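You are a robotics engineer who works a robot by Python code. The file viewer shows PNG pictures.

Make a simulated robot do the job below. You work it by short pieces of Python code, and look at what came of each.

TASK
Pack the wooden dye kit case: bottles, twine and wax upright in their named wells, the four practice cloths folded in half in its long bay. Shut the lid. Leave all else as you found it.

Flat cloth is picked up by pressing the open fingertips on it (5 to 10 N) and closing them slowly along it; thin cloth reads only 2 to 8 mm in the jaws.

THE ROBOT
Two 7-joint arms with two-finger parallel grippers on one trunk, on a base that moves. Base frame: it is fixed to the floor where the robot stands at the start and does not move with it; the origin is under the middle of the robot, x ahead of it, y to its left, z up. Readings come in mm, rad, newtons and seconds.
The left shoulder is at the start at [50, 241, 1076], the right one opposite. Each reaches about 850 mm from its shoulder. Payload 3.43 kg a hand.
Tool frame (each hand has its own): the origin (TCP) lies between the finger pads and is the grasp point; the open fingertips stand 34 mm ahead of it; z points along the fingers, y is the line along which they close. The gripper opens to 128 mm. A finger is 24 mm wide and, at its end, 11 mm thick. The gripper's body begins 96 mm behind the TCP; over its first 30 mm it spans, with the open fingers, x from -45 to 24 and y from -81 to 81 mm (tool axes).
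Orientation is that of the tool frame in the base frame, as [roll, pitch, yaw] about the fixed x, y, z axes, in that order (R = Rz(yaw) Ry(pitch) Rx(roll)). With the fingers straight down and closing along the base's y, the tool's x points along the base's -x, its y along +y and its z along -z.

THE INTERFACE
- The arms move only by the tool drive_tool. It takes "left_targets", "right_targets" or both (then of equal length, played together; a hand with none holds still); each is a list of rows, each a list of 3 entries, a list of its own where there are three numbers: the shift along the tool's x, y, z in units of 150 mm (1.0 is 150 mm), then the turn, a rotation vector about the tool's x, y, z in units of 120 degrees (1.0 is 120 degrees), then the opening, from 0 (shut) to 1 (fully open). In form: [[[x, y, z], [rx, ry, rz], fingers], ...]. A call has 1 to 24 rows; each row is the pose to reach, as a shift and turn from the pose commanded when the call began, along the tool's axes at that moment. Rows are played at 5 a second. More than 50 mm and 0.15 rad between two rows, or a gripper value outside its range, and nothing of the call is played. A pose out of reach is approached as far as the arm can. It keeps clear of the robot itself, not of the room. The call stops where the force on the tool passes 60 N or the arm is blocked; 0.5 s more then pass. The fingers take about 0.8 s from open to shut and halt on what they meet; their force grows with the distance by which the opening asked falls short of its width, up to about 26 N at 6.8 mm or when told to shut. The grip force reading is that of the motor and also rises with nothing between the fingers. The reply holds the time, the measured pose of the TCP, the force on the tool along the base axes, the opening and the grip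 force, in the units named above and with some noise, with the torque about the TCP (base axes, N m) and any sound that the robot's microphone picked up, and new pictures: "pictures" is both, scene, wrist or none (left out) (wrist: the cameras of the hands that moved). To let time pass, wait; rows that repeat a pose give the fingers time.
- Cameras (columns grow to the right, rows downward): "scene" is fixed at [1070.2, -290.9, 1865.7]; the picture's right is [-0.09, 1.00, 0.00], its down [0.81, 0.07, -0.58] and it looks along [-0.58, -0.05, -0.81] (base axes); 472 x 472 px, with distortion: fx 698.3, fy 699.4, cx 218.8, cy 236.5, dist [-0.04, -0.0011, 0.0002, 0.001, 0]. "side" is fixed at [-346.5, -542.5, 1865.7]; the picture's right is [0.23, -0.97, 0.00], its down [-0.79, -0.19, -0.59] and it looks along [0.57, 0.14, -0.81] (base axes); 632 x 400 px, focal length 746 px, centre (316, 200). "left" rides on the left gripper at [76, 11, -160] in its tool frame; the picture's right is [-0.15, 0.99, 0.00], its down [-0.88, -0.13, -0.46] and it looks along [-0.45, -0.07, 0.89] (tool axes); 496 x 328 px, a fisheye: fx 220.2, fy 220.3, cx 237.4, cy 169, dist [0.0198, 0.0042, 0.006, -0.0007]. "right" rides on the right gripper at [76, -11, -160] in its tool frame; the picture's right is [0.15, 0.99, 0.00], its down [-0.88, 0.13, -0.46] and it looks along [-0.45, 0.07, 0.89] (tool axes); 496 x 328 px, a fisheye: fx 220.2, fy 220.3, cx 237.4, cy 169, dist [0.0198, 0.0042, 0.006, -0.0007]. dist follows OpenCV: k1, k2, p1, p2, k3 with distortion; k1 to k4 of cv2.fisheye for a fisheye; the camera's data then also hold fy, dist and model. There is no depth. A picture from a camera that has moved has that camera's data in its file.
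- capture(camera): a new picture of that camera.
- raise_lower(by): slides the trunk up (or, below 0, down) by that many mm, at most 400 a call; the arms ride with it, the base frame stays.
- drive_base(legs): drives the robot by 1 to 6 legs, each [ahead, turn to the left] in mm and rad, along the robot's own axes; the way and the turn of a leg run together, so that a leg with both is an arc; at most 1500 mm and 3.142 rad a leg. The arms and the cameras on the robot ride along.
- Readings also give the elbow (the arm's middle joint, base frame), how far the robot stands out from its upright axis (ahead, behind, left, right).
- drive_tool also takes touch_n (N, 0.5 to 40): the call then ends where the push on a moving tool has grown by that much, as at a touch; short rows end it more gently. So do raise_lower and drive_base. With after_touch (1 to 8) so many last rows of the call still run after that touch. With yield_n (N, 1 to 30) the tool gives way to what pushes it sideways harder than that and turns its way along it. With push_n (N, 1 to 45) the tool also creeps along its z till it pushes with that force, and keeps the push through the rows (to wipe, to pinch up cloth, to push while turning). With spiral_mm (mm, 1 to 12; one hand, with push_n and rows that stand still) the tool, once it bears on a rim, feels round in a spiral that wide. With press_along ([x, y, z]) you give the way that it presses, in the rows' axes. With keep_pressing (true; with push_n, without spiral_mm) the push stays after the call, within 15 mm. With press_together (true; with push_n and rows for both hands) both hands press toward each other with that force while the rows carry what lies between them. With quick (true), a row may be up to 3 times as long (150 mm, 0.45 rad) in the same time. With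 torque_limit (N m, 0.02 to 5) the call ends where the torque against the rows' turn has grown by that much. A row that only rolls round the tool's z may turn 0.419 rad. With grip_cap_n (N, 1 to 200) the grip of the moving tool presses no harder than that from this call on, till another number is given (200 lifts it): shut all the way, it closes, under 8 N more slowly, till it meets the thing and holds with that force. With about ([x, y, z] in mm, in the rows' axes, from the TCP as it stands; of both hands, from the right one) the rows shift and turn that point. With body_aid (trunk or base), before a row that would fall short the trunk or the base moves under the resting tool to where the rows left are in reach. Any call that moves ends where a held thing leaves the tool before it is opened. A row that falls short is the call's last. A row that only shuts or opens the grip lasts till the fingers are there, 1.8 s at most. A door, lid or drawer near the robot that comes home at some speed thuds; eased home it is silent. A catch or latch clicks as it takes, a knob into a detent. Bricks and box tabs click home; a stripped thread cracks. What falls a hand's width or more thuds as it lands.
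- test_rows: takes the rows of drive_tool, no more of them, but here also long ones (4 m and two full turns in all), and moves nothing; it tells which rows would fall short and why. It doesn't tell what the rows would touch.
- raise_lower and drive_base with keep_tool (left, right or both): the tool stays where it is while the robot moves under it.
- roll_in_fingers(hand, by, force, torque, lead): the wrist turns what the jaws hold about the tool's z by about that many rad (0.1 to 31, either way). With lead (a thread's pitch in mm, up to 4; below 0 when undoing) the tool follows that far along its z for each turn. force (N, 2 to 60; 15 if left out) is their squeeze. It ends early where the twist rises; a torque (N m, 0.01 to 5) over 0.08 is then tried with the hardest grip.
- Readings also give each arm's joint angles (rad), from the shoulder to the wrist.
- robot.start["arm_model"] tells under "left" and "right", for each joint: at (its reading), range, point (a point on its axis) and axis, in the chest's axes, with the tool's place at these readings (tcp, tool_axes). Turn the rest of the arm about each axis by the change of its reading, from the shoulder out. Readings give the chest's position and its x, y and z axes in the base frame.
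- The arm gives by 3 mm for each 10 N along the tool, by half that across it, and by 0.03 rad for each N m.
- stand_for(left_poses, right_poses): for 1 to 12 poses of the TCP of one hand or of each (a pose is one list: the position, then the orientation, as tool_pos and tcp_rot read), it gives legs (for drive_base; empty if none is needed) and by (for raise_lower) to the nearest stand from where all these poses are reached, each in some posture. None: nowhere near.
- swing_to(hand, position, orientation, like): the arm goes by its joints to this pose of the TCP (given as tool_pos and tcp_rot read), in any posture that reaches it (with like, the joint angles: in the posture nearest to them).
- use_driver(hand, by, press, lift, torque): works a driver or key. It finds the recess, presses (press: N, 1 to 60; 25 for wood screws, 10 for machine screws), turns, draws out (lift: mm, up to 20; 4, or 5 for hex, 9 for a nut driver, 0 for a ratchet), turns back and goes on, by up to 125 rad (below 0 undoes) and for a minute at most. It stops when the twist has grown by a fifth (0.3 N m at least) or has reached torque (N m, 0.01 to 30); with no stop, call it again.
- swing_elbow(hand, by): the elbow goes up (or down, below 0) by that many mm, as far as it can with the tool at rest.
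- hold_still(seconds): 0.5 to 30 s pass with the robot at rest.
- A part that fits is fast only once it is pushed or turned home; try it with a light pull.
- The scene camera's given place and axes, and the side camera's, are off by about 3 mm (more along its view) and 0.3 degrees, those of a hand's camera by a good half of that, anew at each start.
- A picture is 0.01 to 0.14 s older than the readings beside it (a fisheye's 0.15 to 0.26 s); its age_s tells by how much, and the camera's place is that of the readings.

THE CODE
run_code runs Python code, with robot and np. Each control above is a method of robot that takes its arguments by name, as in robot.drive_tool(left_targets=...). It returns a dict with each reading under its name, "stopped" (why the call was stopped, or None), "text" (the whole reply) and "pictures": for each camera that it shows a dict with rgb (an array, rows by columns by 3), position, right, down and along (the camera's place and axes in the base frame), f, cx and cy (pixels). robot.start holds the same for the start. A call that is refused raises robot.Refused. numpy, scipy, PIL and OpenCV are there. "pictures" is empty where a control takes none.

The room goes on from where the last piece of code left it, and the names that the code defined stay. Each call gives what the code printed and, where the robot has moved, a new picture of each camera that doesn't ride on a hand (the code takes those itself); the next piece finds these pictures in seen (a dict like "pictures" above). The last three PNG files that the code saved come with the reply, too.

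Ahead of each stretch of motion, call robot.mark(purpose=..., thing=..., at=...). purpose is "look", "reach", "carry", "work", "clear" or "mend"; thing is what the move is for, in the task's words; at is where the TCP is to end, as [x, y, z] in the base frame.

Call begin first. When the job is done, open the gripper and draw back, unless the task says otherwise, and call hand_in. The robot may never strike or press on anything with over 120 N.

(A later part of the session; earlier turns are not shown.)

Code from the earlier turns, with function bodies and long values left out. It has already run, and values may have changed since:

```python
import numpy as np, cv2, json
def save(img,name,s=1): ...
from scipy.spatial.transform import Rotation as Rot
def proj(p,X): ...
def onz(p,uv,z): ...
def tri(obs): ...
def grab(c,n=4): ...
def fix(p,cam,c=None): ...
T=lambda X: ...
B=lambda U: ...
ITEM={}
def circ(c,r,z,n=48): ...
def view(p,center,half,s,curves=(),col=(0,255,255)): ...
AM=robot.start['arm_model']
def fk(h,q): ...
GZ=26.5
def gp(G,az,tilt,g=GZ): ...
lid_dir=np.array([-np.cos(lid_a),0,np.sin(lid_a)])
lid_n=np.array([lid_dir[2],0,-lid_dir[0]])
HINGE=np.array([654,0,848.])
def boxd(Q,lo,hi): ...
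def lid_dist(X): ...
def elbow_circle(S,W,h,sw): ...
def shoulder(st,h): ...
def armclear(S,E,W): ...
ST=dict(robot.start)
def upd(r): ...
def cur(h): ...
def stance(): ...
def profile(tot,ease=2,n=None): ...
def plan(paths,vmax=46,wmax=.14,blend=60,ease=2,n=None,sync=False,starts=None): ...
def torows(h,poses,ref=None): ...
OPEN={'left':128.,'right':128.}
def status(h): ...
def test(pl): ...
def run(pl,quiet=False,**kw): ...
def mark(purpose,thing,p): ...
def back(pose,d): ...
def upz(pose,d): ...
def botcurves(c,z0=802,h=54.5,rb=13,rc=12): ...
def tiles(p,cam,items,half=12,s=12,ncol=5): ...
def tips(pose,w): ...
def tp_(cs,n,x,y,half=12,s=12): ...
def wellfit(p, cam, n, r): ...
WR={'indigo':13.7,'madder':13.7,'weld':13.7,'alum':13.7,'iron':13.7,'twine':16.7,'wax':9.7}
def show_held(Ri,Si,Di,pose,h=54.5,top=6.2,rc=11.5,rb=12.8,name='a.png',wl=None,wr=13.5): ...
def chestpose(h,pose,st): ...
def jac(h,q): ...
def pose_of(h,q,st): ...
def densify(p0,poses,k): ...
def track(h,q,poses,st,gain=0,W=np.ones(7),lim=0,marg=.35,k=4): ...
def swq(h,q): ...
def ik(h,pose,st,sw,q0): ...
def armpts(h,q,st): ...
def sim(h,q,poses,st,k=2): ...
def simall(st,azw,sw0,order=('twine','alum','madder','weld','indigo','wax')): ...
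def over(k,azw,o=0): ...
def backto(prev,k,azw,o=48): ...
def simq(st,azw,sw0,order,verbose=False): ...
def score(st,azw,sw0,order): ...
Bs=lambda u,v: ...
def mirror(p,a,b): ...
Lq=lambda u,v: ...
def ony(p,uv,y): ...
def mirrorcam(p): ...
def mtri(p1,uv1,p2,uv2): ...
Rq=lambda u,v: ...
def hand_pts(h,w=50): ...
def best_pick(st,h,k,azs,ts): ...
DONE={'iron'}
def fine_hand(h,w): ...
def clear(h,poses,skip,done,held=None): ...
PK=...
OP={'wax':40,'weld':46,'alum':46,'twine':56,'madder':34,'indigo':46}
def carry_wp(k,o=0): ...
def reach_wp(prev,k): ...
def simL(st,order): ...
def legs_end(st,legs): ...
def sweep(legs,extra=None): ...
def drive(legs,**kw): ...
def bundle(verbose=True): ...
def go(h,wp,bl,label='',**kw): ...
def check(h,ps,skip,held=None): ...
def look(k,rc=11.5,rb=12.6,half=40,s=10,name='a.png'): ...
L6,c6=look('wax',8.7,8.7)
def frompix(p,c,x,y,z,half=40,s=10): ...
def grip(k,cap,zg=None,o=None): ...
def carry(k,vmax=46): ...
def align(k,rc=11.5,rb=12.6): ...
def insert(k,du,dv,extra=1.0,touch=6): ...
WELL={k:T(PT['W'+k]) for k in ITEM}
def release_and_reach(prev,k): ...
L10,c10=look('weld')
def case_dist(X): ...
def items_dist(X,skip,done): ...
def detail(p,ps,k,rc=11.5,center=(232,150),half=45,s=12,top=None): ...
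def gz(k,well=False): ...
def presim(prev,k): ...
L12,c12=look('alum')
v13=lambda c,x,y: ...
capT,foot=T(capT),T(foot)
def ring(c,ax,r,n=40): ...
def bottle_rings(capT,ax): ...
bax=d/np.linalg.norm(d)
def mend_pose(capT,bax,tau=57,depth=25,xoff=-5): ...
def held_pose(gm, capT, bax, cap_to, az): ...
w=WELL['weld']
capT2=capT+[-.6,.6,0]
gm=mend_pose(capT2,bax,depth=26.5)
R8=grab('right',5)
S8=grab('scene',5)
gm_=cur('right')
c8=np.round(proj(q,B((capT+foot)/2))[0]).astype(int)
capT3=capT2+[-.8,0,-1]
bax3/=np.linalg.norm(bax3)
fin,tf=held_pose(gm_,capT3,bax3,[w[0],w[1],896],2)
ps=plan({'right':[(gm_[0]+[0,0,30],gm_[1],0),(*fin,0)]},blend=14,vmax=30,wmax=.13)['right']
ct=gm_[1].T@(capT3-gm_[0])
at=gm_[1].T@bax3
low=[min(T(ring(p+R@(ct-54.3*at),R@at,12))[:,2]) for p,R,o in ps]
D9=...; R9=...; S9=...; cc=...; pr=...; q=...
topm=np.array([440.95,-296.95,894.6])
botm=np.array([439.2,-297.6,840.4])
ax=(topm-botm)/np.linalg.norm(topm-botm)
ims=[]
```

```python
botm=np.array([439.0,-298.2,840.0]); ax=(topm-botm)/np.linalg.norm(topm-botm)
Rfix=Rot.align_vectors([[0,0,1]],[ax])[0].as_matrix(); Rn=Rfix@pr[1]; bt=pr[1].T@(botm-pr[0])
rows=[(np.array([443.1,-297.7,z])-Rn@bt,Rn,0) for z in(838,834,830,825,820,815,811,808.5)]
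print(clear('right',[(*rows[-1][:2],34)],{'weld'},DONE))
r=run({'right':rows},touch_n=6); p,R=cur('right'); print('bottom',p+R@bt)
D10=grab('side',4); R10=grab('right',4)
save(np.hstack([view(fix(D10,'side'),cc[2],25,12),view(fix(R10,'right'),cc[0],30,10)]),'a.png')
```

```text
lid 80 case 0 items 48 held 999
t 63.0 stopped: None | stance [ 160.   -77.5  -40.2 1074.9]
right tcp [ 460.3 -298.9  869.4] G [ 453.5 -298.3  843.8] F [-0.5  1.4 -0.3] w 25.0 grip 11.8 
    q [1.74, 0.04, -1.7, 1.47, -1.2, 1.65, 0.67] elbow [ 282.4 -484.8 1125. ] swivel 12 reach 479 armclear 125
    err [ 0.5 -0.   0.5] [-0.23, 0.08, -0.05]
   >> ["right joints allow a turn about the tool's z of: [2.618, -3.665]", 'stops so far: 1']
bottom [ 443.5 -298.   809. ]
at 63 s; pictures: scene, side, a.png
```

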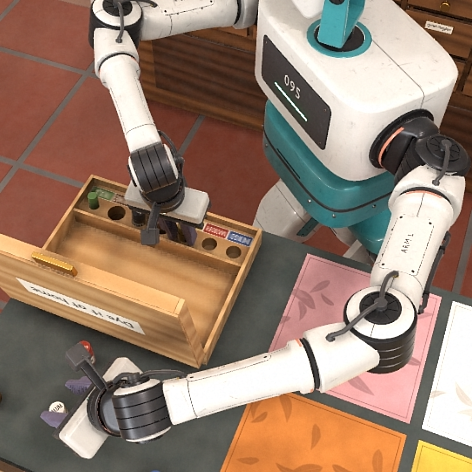

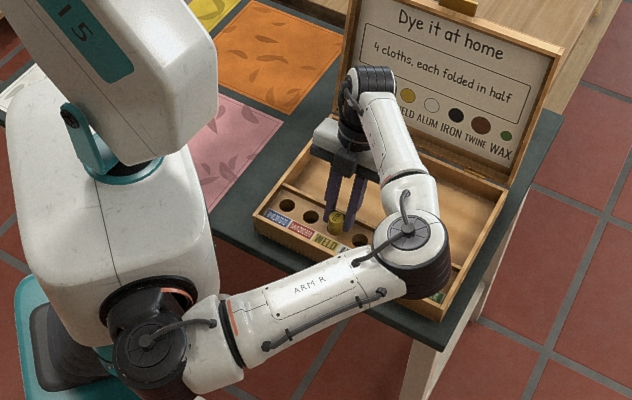

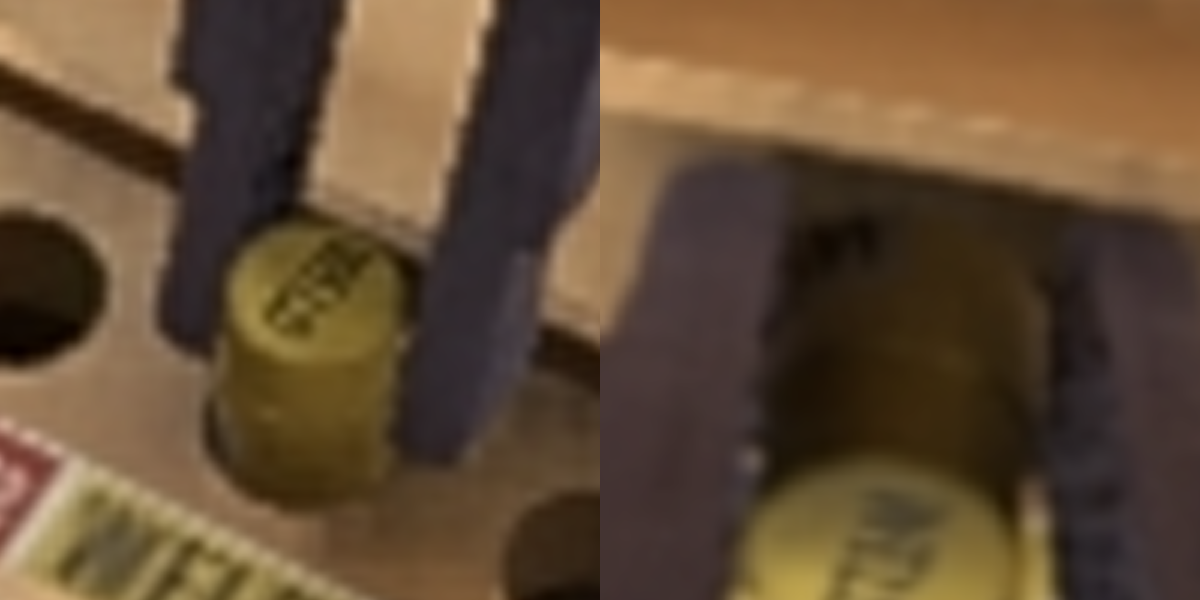

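```python
def open_only(h,o):
    r=upd(robot.drive_tool(**{h+'_targets':[[[0,0,0],[0,0,0],o/128]]})); OPEN[h]=o; print('t',r['clock'],'opened to',ST[h+'_gripper_width'],'grip',ST[h+'_finger_force'],r['stopped']); return r
mark('clear','weld bottle',T(ST['right_tool_pos'])+[0,0,90])
r=open_only('right',38); DONE.add('weld')
res=[]; rg=np.array(AM['right']['range']); HPt=hand_pts('right',50)
for hd in(5,10,15,20,25,30):
    st=(160,-77.5,hd,1077); S=shoulder(st,'right')
    for az in range(45,95,5):
        for t in range(25,66,5):
            g=gp([838.5,-468,850],az,t); W=g[0]-236*g[1][:,2]; dd=np.linalg.norm(W-S)
            if dd>590: continue
            hc=lid_dist(g[0]+HPt@g[1].T).min()
            if hc<12: continue
            for sw in(-45,-25,-5,15):
                ac=armclear(S,elbow_circle(S,W,'right',sw),W)
                if ac<15: continue
                q,e=ik('right',g,st,sw,[1.2,1.1,-1.4,1,-1,1,-.8])
                if e<1e-3: res.append((round(min(hc/25,ac/30,(605-dd)/25,np.minimum(q-rg[:,0],rg[:,1]-q).min()/.3),2),hd,az,t,sw,int(dd),int(hc),int(ac),np.round(q,1).tolist()))
res.sort(key=lambda x:-x[0])
for hd in(5,10,15,20,25,30):
    for x in [x for x in res if x[1]==hd][:4]: print(x)
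```

```text
t 63.8 opened to 37.8 grip 0.0 None
(np.float64(0.49), 5, 55, 40, -45, 589, 12, 23, [1.2, 0.8, -0.5, 0.7, -1.7, 1.5, -1.2])
(np.float64(0.49), 5, 55, 40, -25, 589, 12, 27, [1.3, 0.9, -0.9, 0.7, -1.4, 1.4, -1.2])
(np.float64(0.49), 5, 55, 40, -5, 589, 12, 30, [1.5, 0.9, -1.4, 0.7, -1.0, 1.3, -1.2])
(np.float64(0.49), 5, 55, 40, 15, 589, 12, 29, [1.6, 0.9, -1.9, 0.7, -0.7, 1.2, -1.3])
(np.float64(0.74), 10, 55, 65, -45, 586, 19, 73, [0.8, 0.9, -0.2, 0.7, -1.3, 1.4, -1.4])
(np.float64(0.74), 10, 55, 65, -25, 586, 19, 79, [0.8, 1.1, -0.6, 0.7, -0.9, 1.3, -1.5])
(np.float64(0.74), 10, 55, 65, -5, 586, 19, 82, [1.0, 1.1, -1.1, 0.7, -0.6, 1.2, -1.6])
(np.float64(0.74), 10, 55, 65, 15, 586, 19, 82, [1.3, 1.2, -1.6, 0.7, -0.2, 1.2, -1.7])
(np.float64(0.85), 15, 60, 50, -45, 583, 22, 48, [0.8, 1.0, -0.2, 0.7, -1.5, 1.6, -1.3])
(np.float64(0.85), 15, 60, 50, -25, 583, 22, 54, [0.9, 1.2, -0.6, 0.7, -1.2, 1.4, -1.4])
(np.float64(0.85), 15, 60, 50, -5, 583, 22, 58, [1.2, 1.2, -1.2, 0.7, -0.8, 1.3, -1.4])
(np.float64(0.85), 15, 60, 50, 15, 583, 22, 58, [1.6, 1.2, -1.8, 0.7, -0.5, 1.3, -1.6])
(np.float64(1.02), 20, 60, 55, -45, 579, 25, 56, [0.5, 1.1, 0.1, 0.8, -1.4, 1.6, -1.4])
(np.float64(1.02), 20, 60, 55, -25, 579, 25, 63, [0.5, 1.2, -0.2, 0.8, -1.1, 1.4, -1.4])
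(np.float64(1.02), 20, 60, 55, -5, 579, 25, 67, [0.7, 1.4, -0.7, 0.8, -0.7, 1.3, -1.5])
(np.float64(1.02), 20, 60, 55, 15, 579, 25, 68, [1.4, 1.4, -1.7, 0.8, -0.4, 1.3, -1.6])
(np.float64(1.12), 25, 65, 40, -5, 576, 28, 33, [0.9, 1.5, -0.8, 0.8, -1.0, 1.4, -1.4])
(np.float64(1.02), 25, 60, 55, -45, 573, 25, 54, [0.2, 1.1, 0.5, 0.8, -1.4, 1.6, -1.4])
(np.float64(1.02), 25, 60, 55, -25, 573, 25, 62, [0.1, 1.3, 0.3, 0.8, -1.1, 1.5, -1.4])
(np.float64(1.02), 25, 60, 55, -5, 573, 25, 66, [-0.1, 1.4, 0.1, 0.8, -0.7, 1.3, -1.5])
(np.float64(1.13), 30, 65, 45, -25, 576, 29, 38, [-0.1, 1.3, 0.5, 0.8, -1.2, 1.6, -1.4])
(np.float64(1.13), 30, 65, 45, -5, 576, 29, 43, [-0.5, 1.5, 0.6, 0.8, -0.9, 1.5, -1.5])
(np.float64(1.13), 30, 65, 45, 15, 576, 29, 43, [0.9, 1.6, -1.2, 0.8, -0.6, 1.4, -1.6])
(np.float64(1.11), 30, 60, 60, -45, 577, 27, 57, [-0.1, 1.1, 0.8, 0.8, -1.3, 1.6, -1.5])
at 64 s; pictures: scene, side
```

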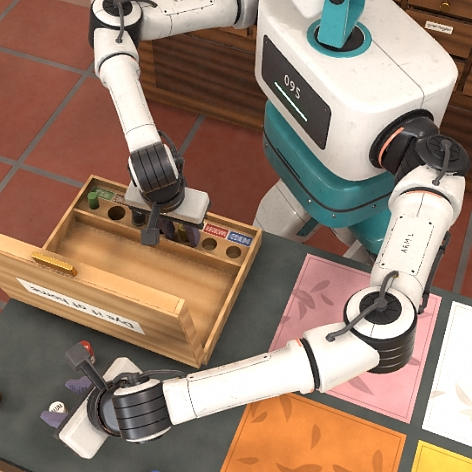

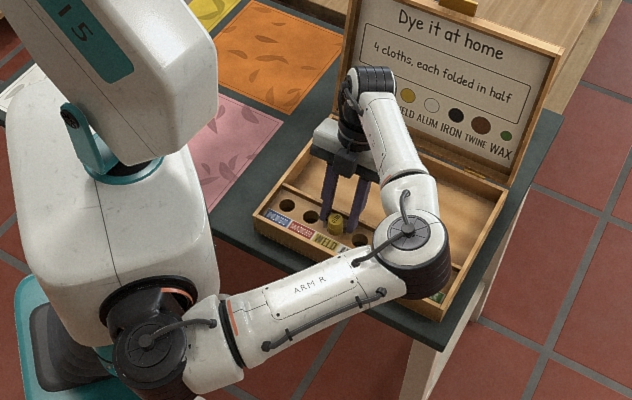

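```python
def rob2tab(st,pose):
    Rc=Rot.from_euler('z',st[2],degrees=True).as_matrix(); return (Rc@pose[0]+[st[0],st[1],0],Rc@pose[1])
stA=stance(); stB=(160,-77.5,17,1077); TW=(60,52,75)
def tw_out(o=52): return [(*gp([625,-570,925],35,45),o),(*gp([755,-572,915],35,50),o),(*gp([815,-515,893],55,TW[1]),o),(*gp([830,-483,882],TW[0],TW[1]),o)]
def tw_back(): return [(*gp([832,-480,900],TW[0],TW[1]),0),(*gp([770,-572,915],38,TW[1]),0),(*gp([620,-572,925],50,TW[1]),0),(*gp([447,-445,925],TW[2],TW[1]),0),(*gp([443,-439,890],TW[2],TW[1]),0)]
p,R=cur('right')
for Gr,azr,tp in[((350,-450,945),10,25),((340,-480,945),20,30),((360,-420,945),20,15),((300,-500,945),10,20)]:
    park=gp(Gr,azr,tp); print(Gr,azr,tp)
    ps=plan({'right':[(p+[0,0,60],R,38),(*gp([400,-400,940],-5,5),50),(*rob2tab(stA,park),52)]},blend=[30,100])['right']
    Q,s=sim('right',np.array(ST['right_joint angles']),ps,stA); print('  park',s,clear('right',ps[2:],set(),DONE),np.round(Q[-1],1).tolist())
    s0=rob2tab(stB,park); ps=plan({'right':tw_out()},blend=70,starts={'right':s0})['right']; ps+=plan({'right':[(*gp([838.5,-468,850],*TW[:2]),46)]},vmax=16,starts={'right':ps[-1][:2]})['right']
    Q,s=sim('right',Q[-1],ps,stB); print('  out ',s,clear('right',[(*s0,52)]+ps,{'twine'},DONE),np.round(Q[-1],1).tolist())
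    ps=plan({'right':tw_back()},blend=[25,60,70,28],starts={'right':ps[-1][:2]})['right']; ps+=plan({'right':[(*gp([443,-439,856],TW[2],TW[1]),0)]},vmax=16,starts={'right':ps[-1][:2]})['right']
    Q,s=sim('right',Q[-1],ps,stB); print('  back',s,clear('right',ps,{'twine'},DONE,'twine'),np.round(Q[-1],1).tolist())
```

```text
(350, -450, 945) 10 25
  park n=14 arm 127 hand 82 lim 0.21(j4) sw -21..12 end -21 err 0 lid 131 case 66 items 45 held 999 [2.0, 1.9, -1.5, 2.2, -1.5, 1.6, 0.2]
  out  n=16 arm 60 hand 12 lim 0.15(j3) sw -29..29 end 29 err 0 lid 12 case 35 items 84 held 999 [1.8, 1.3, -2.3, 0.8, -0.2, 1.2, -1.7]
  back n=19 arm 64 hand 15 lim 0.00(j2) sw -36..26 end -25 err 8 lid 15 case 1 items 7 held 18 [2.1, 2.6, -1.7, 2.0, -1.0, 1.8, -1.4]
(340, -480, 945) 20 30
  park n=15 arm 127 hand 82 lim 0.20(j4) sw -23..12 end -23 err 0 lid 129 case 65 items 44 held 999 [2.0, 2.0, -1.5, 2.1, -1.4, 1.6, -0.2]
  out  n=16 arm 60 hand 11 lim 0.20(j3) sw -28..28 end 28 err 0 lid 11 case 35 items 84 held 999 [1.8, 1.3, -2.3, 0.8, -0.2, 1.2, -1.7]
  back n=19 arm 65 hand 15 lim 0.00(j2) sw -35..25 end -25 err 7 lid 15 case 1 items 7 held 18 [2.1, 2.6, -1.8, 2.0, -1.0, 1.8, -1.4]
(360, -420, 945) 20 15
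  park n=14 arm 127 hand 82 lim 0.28(j6) sw -16..12 end -16 err 0 lid 125 case 64 items 43 held 999 [2.0, 1.7, -1.5, 2.1, -1.4, 1.7, 0.1]
  out  n=17 arm 60 hand 12 lim 0.17(j3) sw -29..29 end 29 err 0 lid 12 case 35 items 84 held 999 [1.8, 1.3, -2.3, 0.8, -0.2, 1.2, -1.7]
  back n=19 arm 65 hand 15 lim 0.00(j2) sw -36..26 end -25 err 8 lid 15 case 1 items 7 held 18 [2.1, 2.6, -1.7, 2.0, -1.0, 1.8, -1.4]
(300, -500, 945) 10 20
  park n=15 arm 127 hand 83 lim 0.19(j4) sw -27..12 end -27 err 0 lid 132 case 67 items 45 held 999 [2.1, 2.0, -1.5, 2.1, -1.4, 1.8, -0.0]
  out  n=16 arm 59 hand 12 lim 0.10(j3) sw -32..30 end 30 err 0 lid 12 case 35 items 84 held 999 [1.8, 1.3, -2.3, 0.8, -0.2, 1.2, -1.7]
  back n=19 arm 64 hand 15 lim 0.00(j2) sw -37..27 end -26 err 8 lid 15 case 1 items 7 held 18 [2.1, 2.6, -1.7, 2.0, -1.0, 1.8, -1.4]
at 64 s; pictures: none, as the robot has not moved
```

```python
park=gp((360,-420,945),20,15); p,R=cur('right')
ps=plan({'right':[(p+[0,0,62],R,38),(*gp([400,-400,940],-5,3),50),(*rob2tab(stA,park),52)]},blend=[26,100])['right']
print(clear('right',ps,{'weld'},DONE),clear('right',ps[3:],set(),DONE))
mark('clear','weld bottle',ps[-1][0])
r=run({'right':ps})
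S11=grab('scene',4); D11=grab('side',4)
save(np.hstack([view(fix(S11,'scene'),(170,228),50,7),view(fix(D11,'side'),(350,235),50,7)]),'b.png')
ITEM['alum']=frompix(L12,c12,379,364,854.7); print(ITEM['alum']); status('left')
L12,c12=look('alum')
```

```text
lid 82 case 6 items 50 held 999 lid 161 case 73 items 56 held 999
t 67.1 stopped: None | stance [ 160.   -77.5  -40.2 1076.7]
right tcp [ 158.3 -629.2  970.5] G [ 164.7 -631.4  944.9] F [2.1 1.9 1.2] w 50.8 grip 0.0 
    q [1.95, 1.65, -1.49, 2.08, -1.39, 1.72, 0.12] elbow [-161.2 -527.9 1076. ] swivel -16 reach 343 armclear 562
    err [ 0.4 -0.9 -0.1] [0.22, 0.03, 0.07]
   >> ["right joints allow a turn about the tool's z of: [2.793, -2.967]", 'stops so far: 1']
[ 829.3 -343.8  854.7]
left tcp [ 830.4 -310.2  907.9] G [ 827.4 -326.9  887.6] F [-0.6  0.  -1.5] w 46.0 grip 0.1 
    q [1.73, 0.74, -1.86, 0.99, -0.8, 1.04, -0.99] elbow [ 662.    67.7 1110. ] swivel 12 reach 556 armclear 61
at 67 s; pictures: scene, side, b.png, a.png
```

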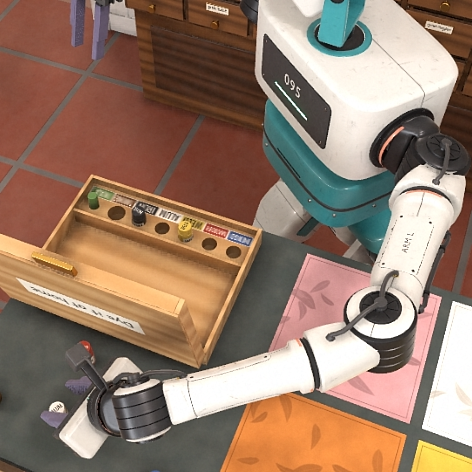

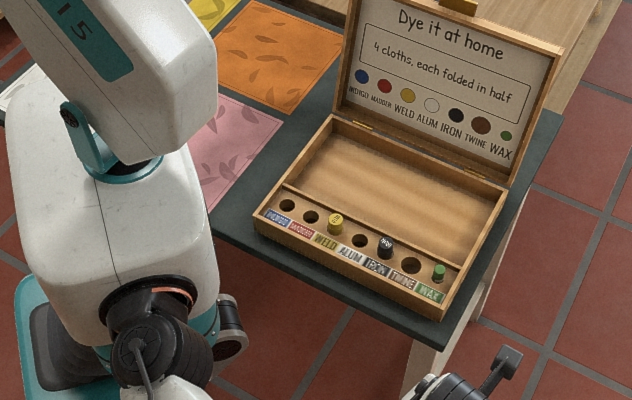

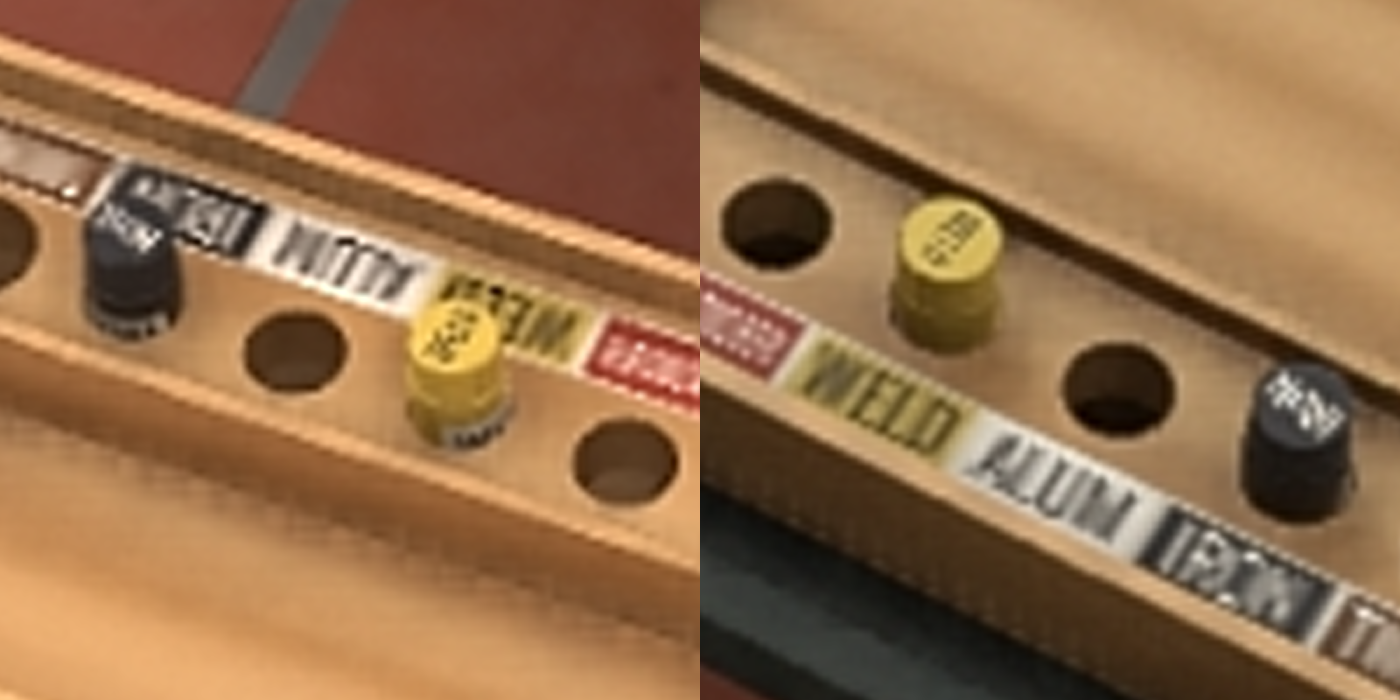

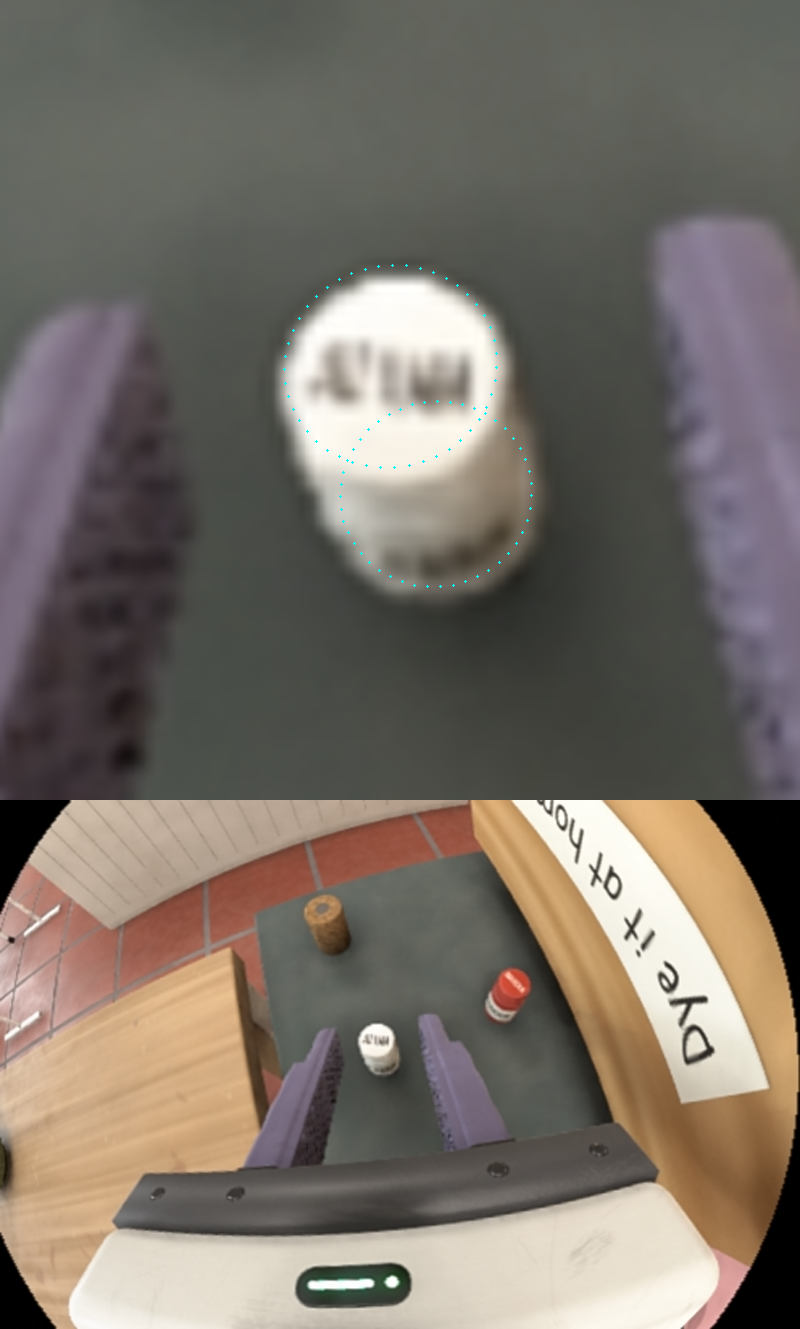

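```python
ITEM['alum']=frompix(L12,c12,392,376,854.7); print(ITEM['alum'])
q=fix(L12,'left'); ims=[]
for n,rc,rb in [('twine',15.7,15.7),('madder',11.5,12.6)]:
    c=ITEM[n]; top=853 if n=='twine' else 854.7
    ims.append(view(q,proj(q,B([c[0],c[1],830]))[0],25,12,[circ(c,rc,top),circ(c,rb,800.5)])); print(n,np.round(proj(q,B([c[0],c[1],830]))[0]))
save(np.hstack(ims),'b.png')
def carry(k,vmax=46):
    wp,bl=carry_wp(k); ps=go('left',wp,bl,vmax=vmax); ps=ps+ps[-1:]
    if check('left',ps,{k},k) and len(ps)<=24:
        mark('carry',k+' bottle',gp([*WELL[k][:2],gz(k,True)],PK[k][2],PK[k][1])[0])
        return run({'left':ps})
mark('reach','alum bottle',gp([*ITEM['alum'][:2],gz('alum')],*PK['alum'][:2])[0])
r=grip('alum',14); p,R=cur('left'); GZ_AT=(p+GZ*R[:,2])[2]
if 21<ST['left_gripper_width']<26:
    r=carry('alum'); L13,pose13=align('alum'); f=detail(L13,pose13,'alum')
```

```text
[ 829.4 -342.5  854.7]
twine [204.  76.]
madder [316. 121.]
lid 61 case 38 items 64 held 999
t 69.4 stopped: None | stance [ 160.   -77.5  -40.2 1076.7]
left tcp [ 832.5 -325.9  873. ] G [ 829.7 -342.7  852.6] F [-1.3  1.1 -0.7] w 22.9 grip 12.1 
    q [1.65, 0.68, -1.84, 0.92, -0.8, 1.0, -1.03] elbow [ 662.7   48.1 1092. ] swivel 13 reach 564 armclear 55
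    err [ 0.2 -0.3  0.4] [0.15, -0.19, 0.07]
   >> ["left joints allow a turn about the tool's z of: [2.094, -4.363]", 'stops so far: 1']
n=21 arm 53 hand 47 lim 0.15(j4) sw -10..16 end 16 err 0 | lid 47 case 39 items 33 held 19 [1.93, 0.7, -1.89, 2.23, -1.61, 0.67, 0.33]
every row is in reach
t 73.9 stopped: None | stance [ 159.9  -77.5  -40.2 1077.4]
left tcp [ 448.9 -328.2  913.8] G [ 442.5 -344.   893.5] F [-0.5  1.7 -0.8] w 22.7 grip 12.3 
    q [1.93, 0.71, -1.89, 2.24, -1.62, 0.66, 0.34] elbow [ 653.1   66.1 1159. ] swivel 16 reach 303 armclear 123
    err [-0.6  0.9  0.2] [-0.13, -0.02, 0.08]
   >> ["left joints allow a turn about the tool's z of: [3.316, -2.618]", 'stops so far: 1']
   twine [0.7 0.7 0. ] 16.57 48 0.17
G [ 442.5 -344.   893.5] well [ 443.1 -344.9  830.2]
at 74 s; pictures: scene, side, b.png, h.png, a.png
```

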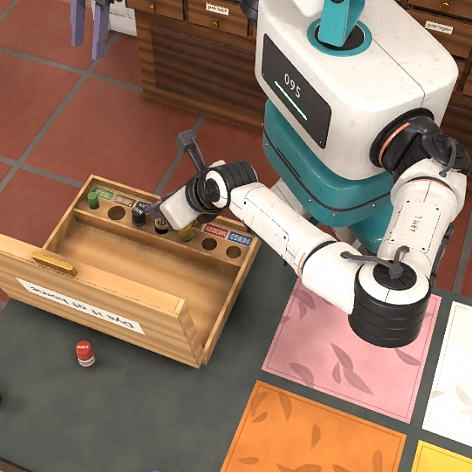

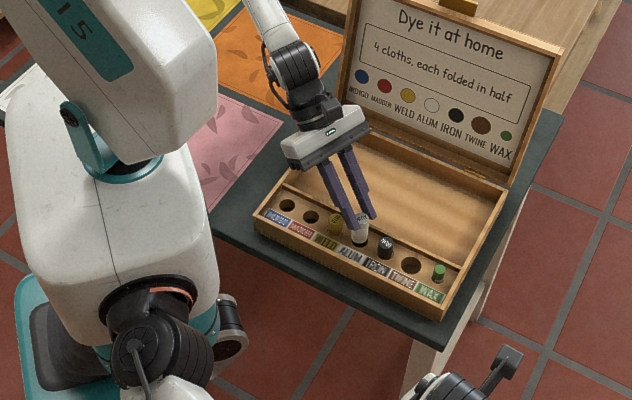

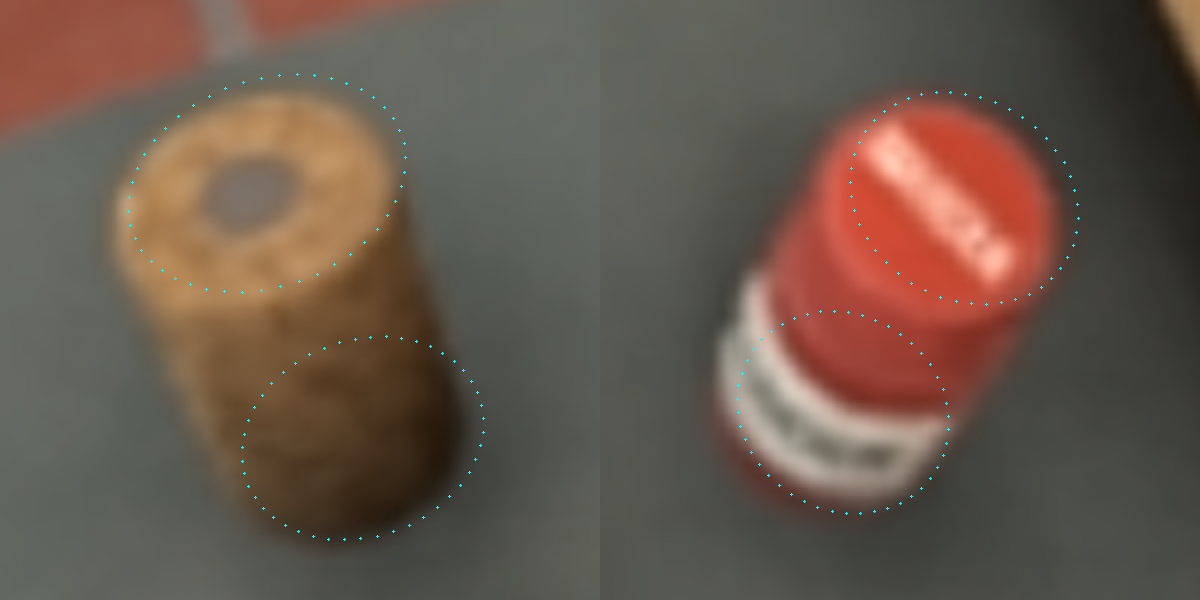

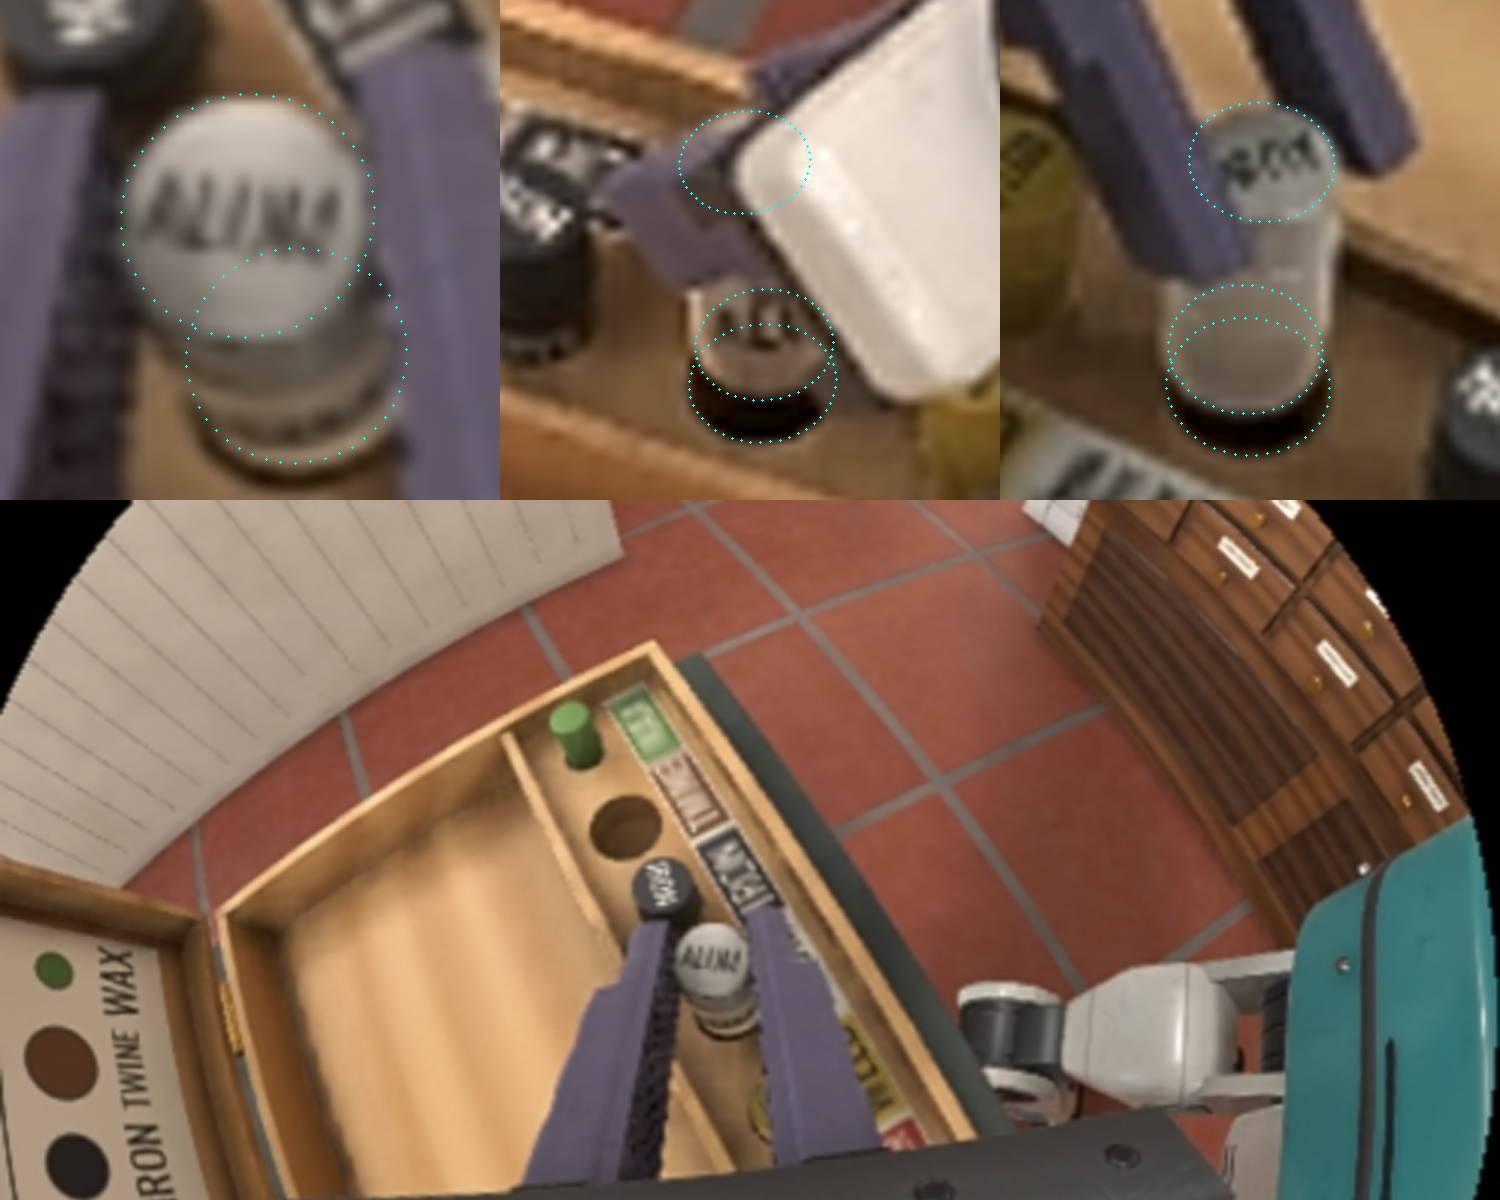

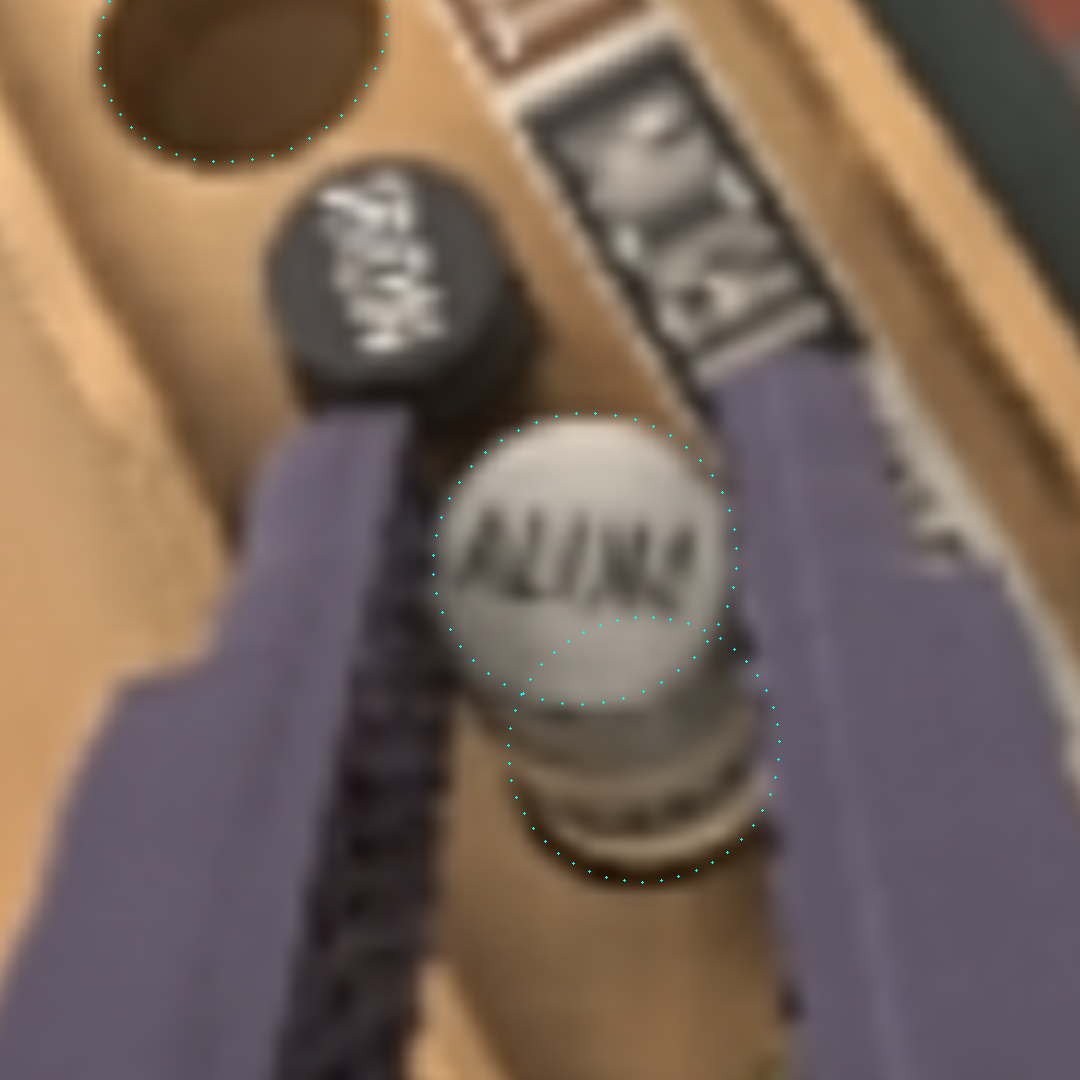

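```python
r=insert('alum',.7,-.5)
q=fix(L12,'left')
m=T(onz(q,[316-25+337.5/12-.5,121-25+210.5/12-.5],854.7)); tw=T(onz(q,[204-25+251.5/12-.5,76-25+196.5/12-.5],853)); print(m,tw)
tw3,e=tri([(q,[204-25+251.5/12-.5,76-25+196.5/12-.5]),(fix(L6,'left'),[99-22+14.35-.5,16-22+15.5-.5])]); print(T(tw3),e)
ITEM['madder']=m; ITEM['twine']=tw
# the lid's back, as seen from behind
Lq=fix(L12,'left'); pts=[]
for s in np.linspace(0,270,10):
    for v in(-520,-171): pts.append(HINGE+s*lid_dir+26*lid_n+[0,v,0])
for v in np.linspace(-520,-171,20): pts.append(HINGE+26*lid_n+[0,v,0])
im=view(Lq,[330,130],130,4,[B(np.array(pts))]); im2=view(fix(L10,'left'),[330,80],130,4,[B(np.array(pts))]); save(np.hstack([im[:,240:],im2[:,240:]]),'a.png')
```

```text
t 75.9 stopped: None | stance [ 159.9  -77.4  -40.2 1077.4]
left tcp [ 450.1 -328.8  878.9] G [ 443.7 -344.6  858.6] F [-0.3  1.6  2.3] w 22.7 grip 11.6 
    q [1.85, 0.7, -1.94, 2.23, -1.77, 0.63, 0.39] elbow [ 657.3   59.  1140. ] swivel 16 reach 304 armclear 115
    err [ 0.5 -0.   1. ] [-0.02, -0.07, 0.08]
   >> ["left joints allow a turn about the tool's z of: [4.712, -2.618]", 'stops so far: 1']
depth below table pick: 6.0 (seated = +6)
[ 723.4 -354.1  854.7] [ 840.5 -466.3  853. ]
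[ 839.2 -465.3  855. ] [1.3, 1.3]
at 76 s; pictures: scene, side, a.png
```

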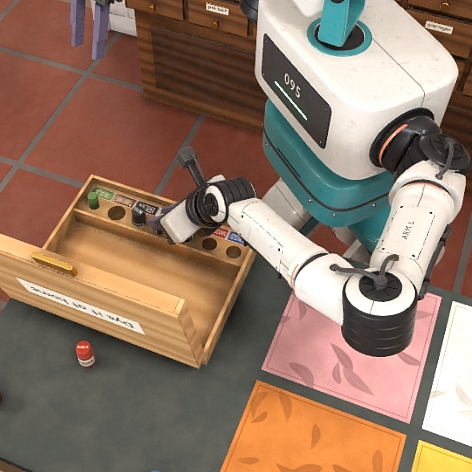

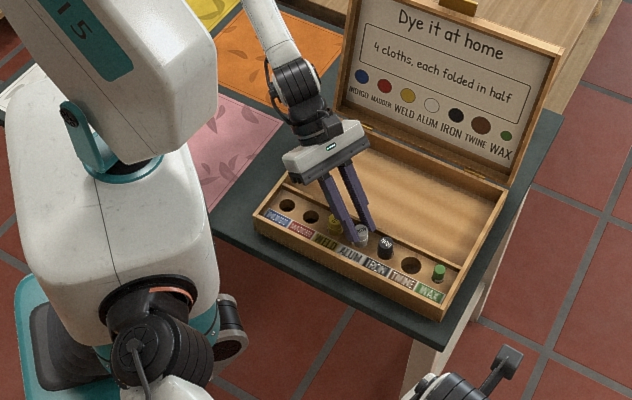

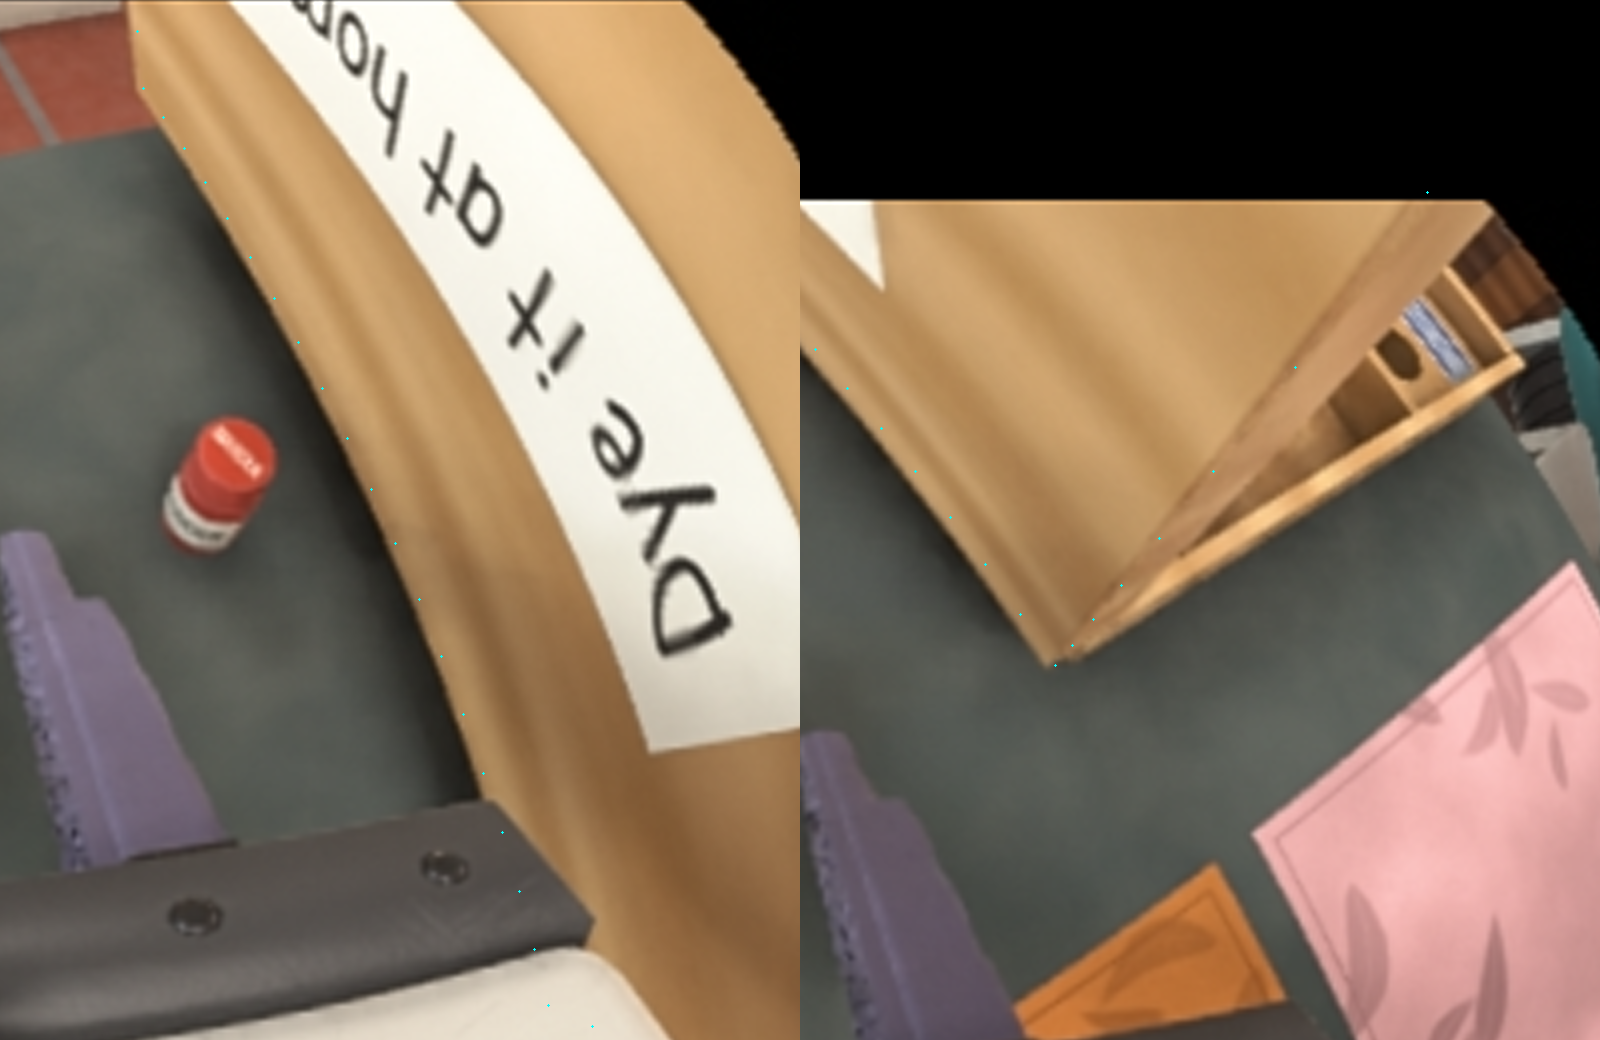

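```python
def lid_dist(X):
    X=np.atleast_2d(X); Q=np.stack([(X-HINGE)@lid_dir,X[:,1],(X-HINGE)@lid_n],1)
    return np.minimum(boxd(Q,[-2,-521,0],[268,-170,30]),boxd(Q,[268,-373,5],[290,-319,28]))
mark('clear','alum bottle',T(ST['left_tool_pos'])+[0,0,45])
r=open_only('left',34); DONE.add('alum')
ITEM['madder']=np.array([722.8,-354.2,854.7])
def reach_wp(prev,k):
    az,t,azw=PK[k]; c=ITEM[k]; o=OP[k]; zc=915
    w=WELL[prev]; _,t0,a0=PK[prev]; wp=[(*gp([w[0],w[1],905],a0,t0),34),(*gp([610,-90,zc],(a0+az)/2,(t+t0)/2),o)]
    if k=='madder': wp+=[(*gp([785,-80,zc],az+8,t),o),(*gp([775,-285,903],az+4,t),o),(*gp([c[0]+16,c[1]+20,880],az,t),o)]
    else: wp+=[(*gp([780,-85,zc],az,t),o),(*gp([c[0],c[1],890],az,t),o)]
    return wp,[25]+[80]*(len(wp)-2)
for pk in[(-128,54,-130),(-124,58,-130),(-120,60,-130)]:
    PK['madder']=pk; print(pk); presim('alum','madder')
```

```text
t 76.7 opened to 33.6 grip 0.0 None
(-128, 54, -130)
 to   madder 19 n=24 arm 47 hand 6 lim 0.20(j4) sw -3..16 end 16 err 0 | lid 6 case 17 items 19 held 999 [1.6, 0.6, -1.9, 0.9, -0.4, 1.2, -1.6]
 from madder 18 n=23 arm 49 hand 10 lim 0.19(j4) sw -1..15 end 11 err 0 | lid 11 case 3 items 10 held 22 [1.7, 1.2, -2.0, 2.3, -1.0, 0.5, -0.9]
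(-124, 58, -130)
 to   madder 19 n=24 arm 58 hand 6 lim 0.19(j4) sw -3..17 end 17 err 0 | lid 6 case 17 items 19 held 999 [1.6, 0.7, -1.9, 1.0, -0.3, 1.1, -1.6]
 from madder 18 n=23 arm 59 hand 10 lim 0.20(j4) sw -0..17 end 12 err 0 | lid 11 case 3 items 11 held 22 [1.7, 1.2, -2.0, 2.3, -0.9, 0.5, -1.1]
(-120, 60, -130)
 to   madder 19 n=24 arm 61 hand 5 lim 0.18(j4) sw -4..18 end 18 err 0 | lid 5 case 17 items 18 held 999 [1.6, 0.8, -1.9, 1.1, -0.3, 1.0, -1.6]
 from madder 18 n=23 arm 63 hand 10 lim 0.20(j4) sw 0..18 end 12 err 0 | lid 11 case 3 items 11 held 22 [1.7, 1.2, -2.1, 2.3, -0.8, 0.5, -1.2]
at 77 s; pictures: scene, side
```

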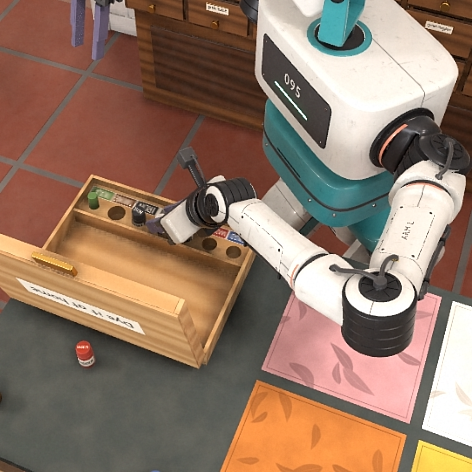

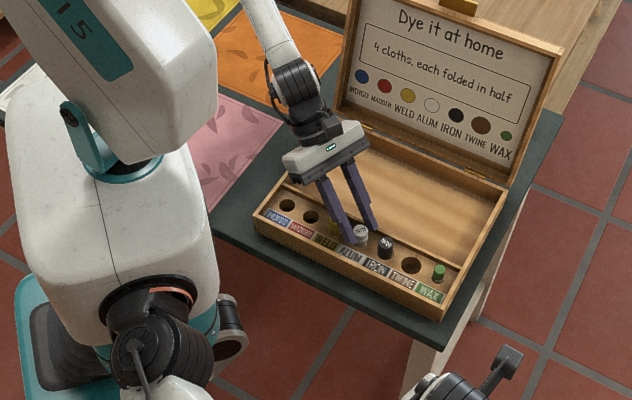

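```python
PK['madder']=(-128,54,-130); OP['madder']=34
def reach(prev,k):
    wp,bl=reach_wp(prev,k); ps=go('left',wp,bl); ps=ps+ps[-1:]
    if check('left',ps,{k,prev}) and len(ps)<=24:
        mark('reach',k+' bottle',gp([*ITEM[k][:2],gz(k)],*PK[k][:2])[0])
        return run({'left':ps})
r=reach('alum','madder')
L14,c14=look('madder')
```

```text
n=20 arm 63 hand 16 lim 0.20(j4) sw -3..16 end 15 err 0 | lid 16 case 17 items 19 held 999 [1.62, 0.67, -1.87, 0.86, -0.4, 1.3, -1.6]
every row is in reach
t 81.0 stopped: None | stance [ 160.   -77.4  -40.1 1078.4]
left tcp [ 752.4 -319.   895.2] G [ 739.  -335.8  879.7] F [-1.2  1.6  1.4] w 33.6 grip 0.1 
    q [1.61, 0.65, -1.88, 0.83, -0.39, 1.32, -1.61] elbow [ 662.8   40.8 1084. ] swivel 16 reach 574 armclear 62
    err [ 0.4 -1.7 -0.4] [0.19, 0.39, -0.27]
   >> ["left joints allow a turn about the tool's z of: [1.571, -4.887]", 'stops so far: 1']
at 81 s; pictures: scene, side, a.png
```

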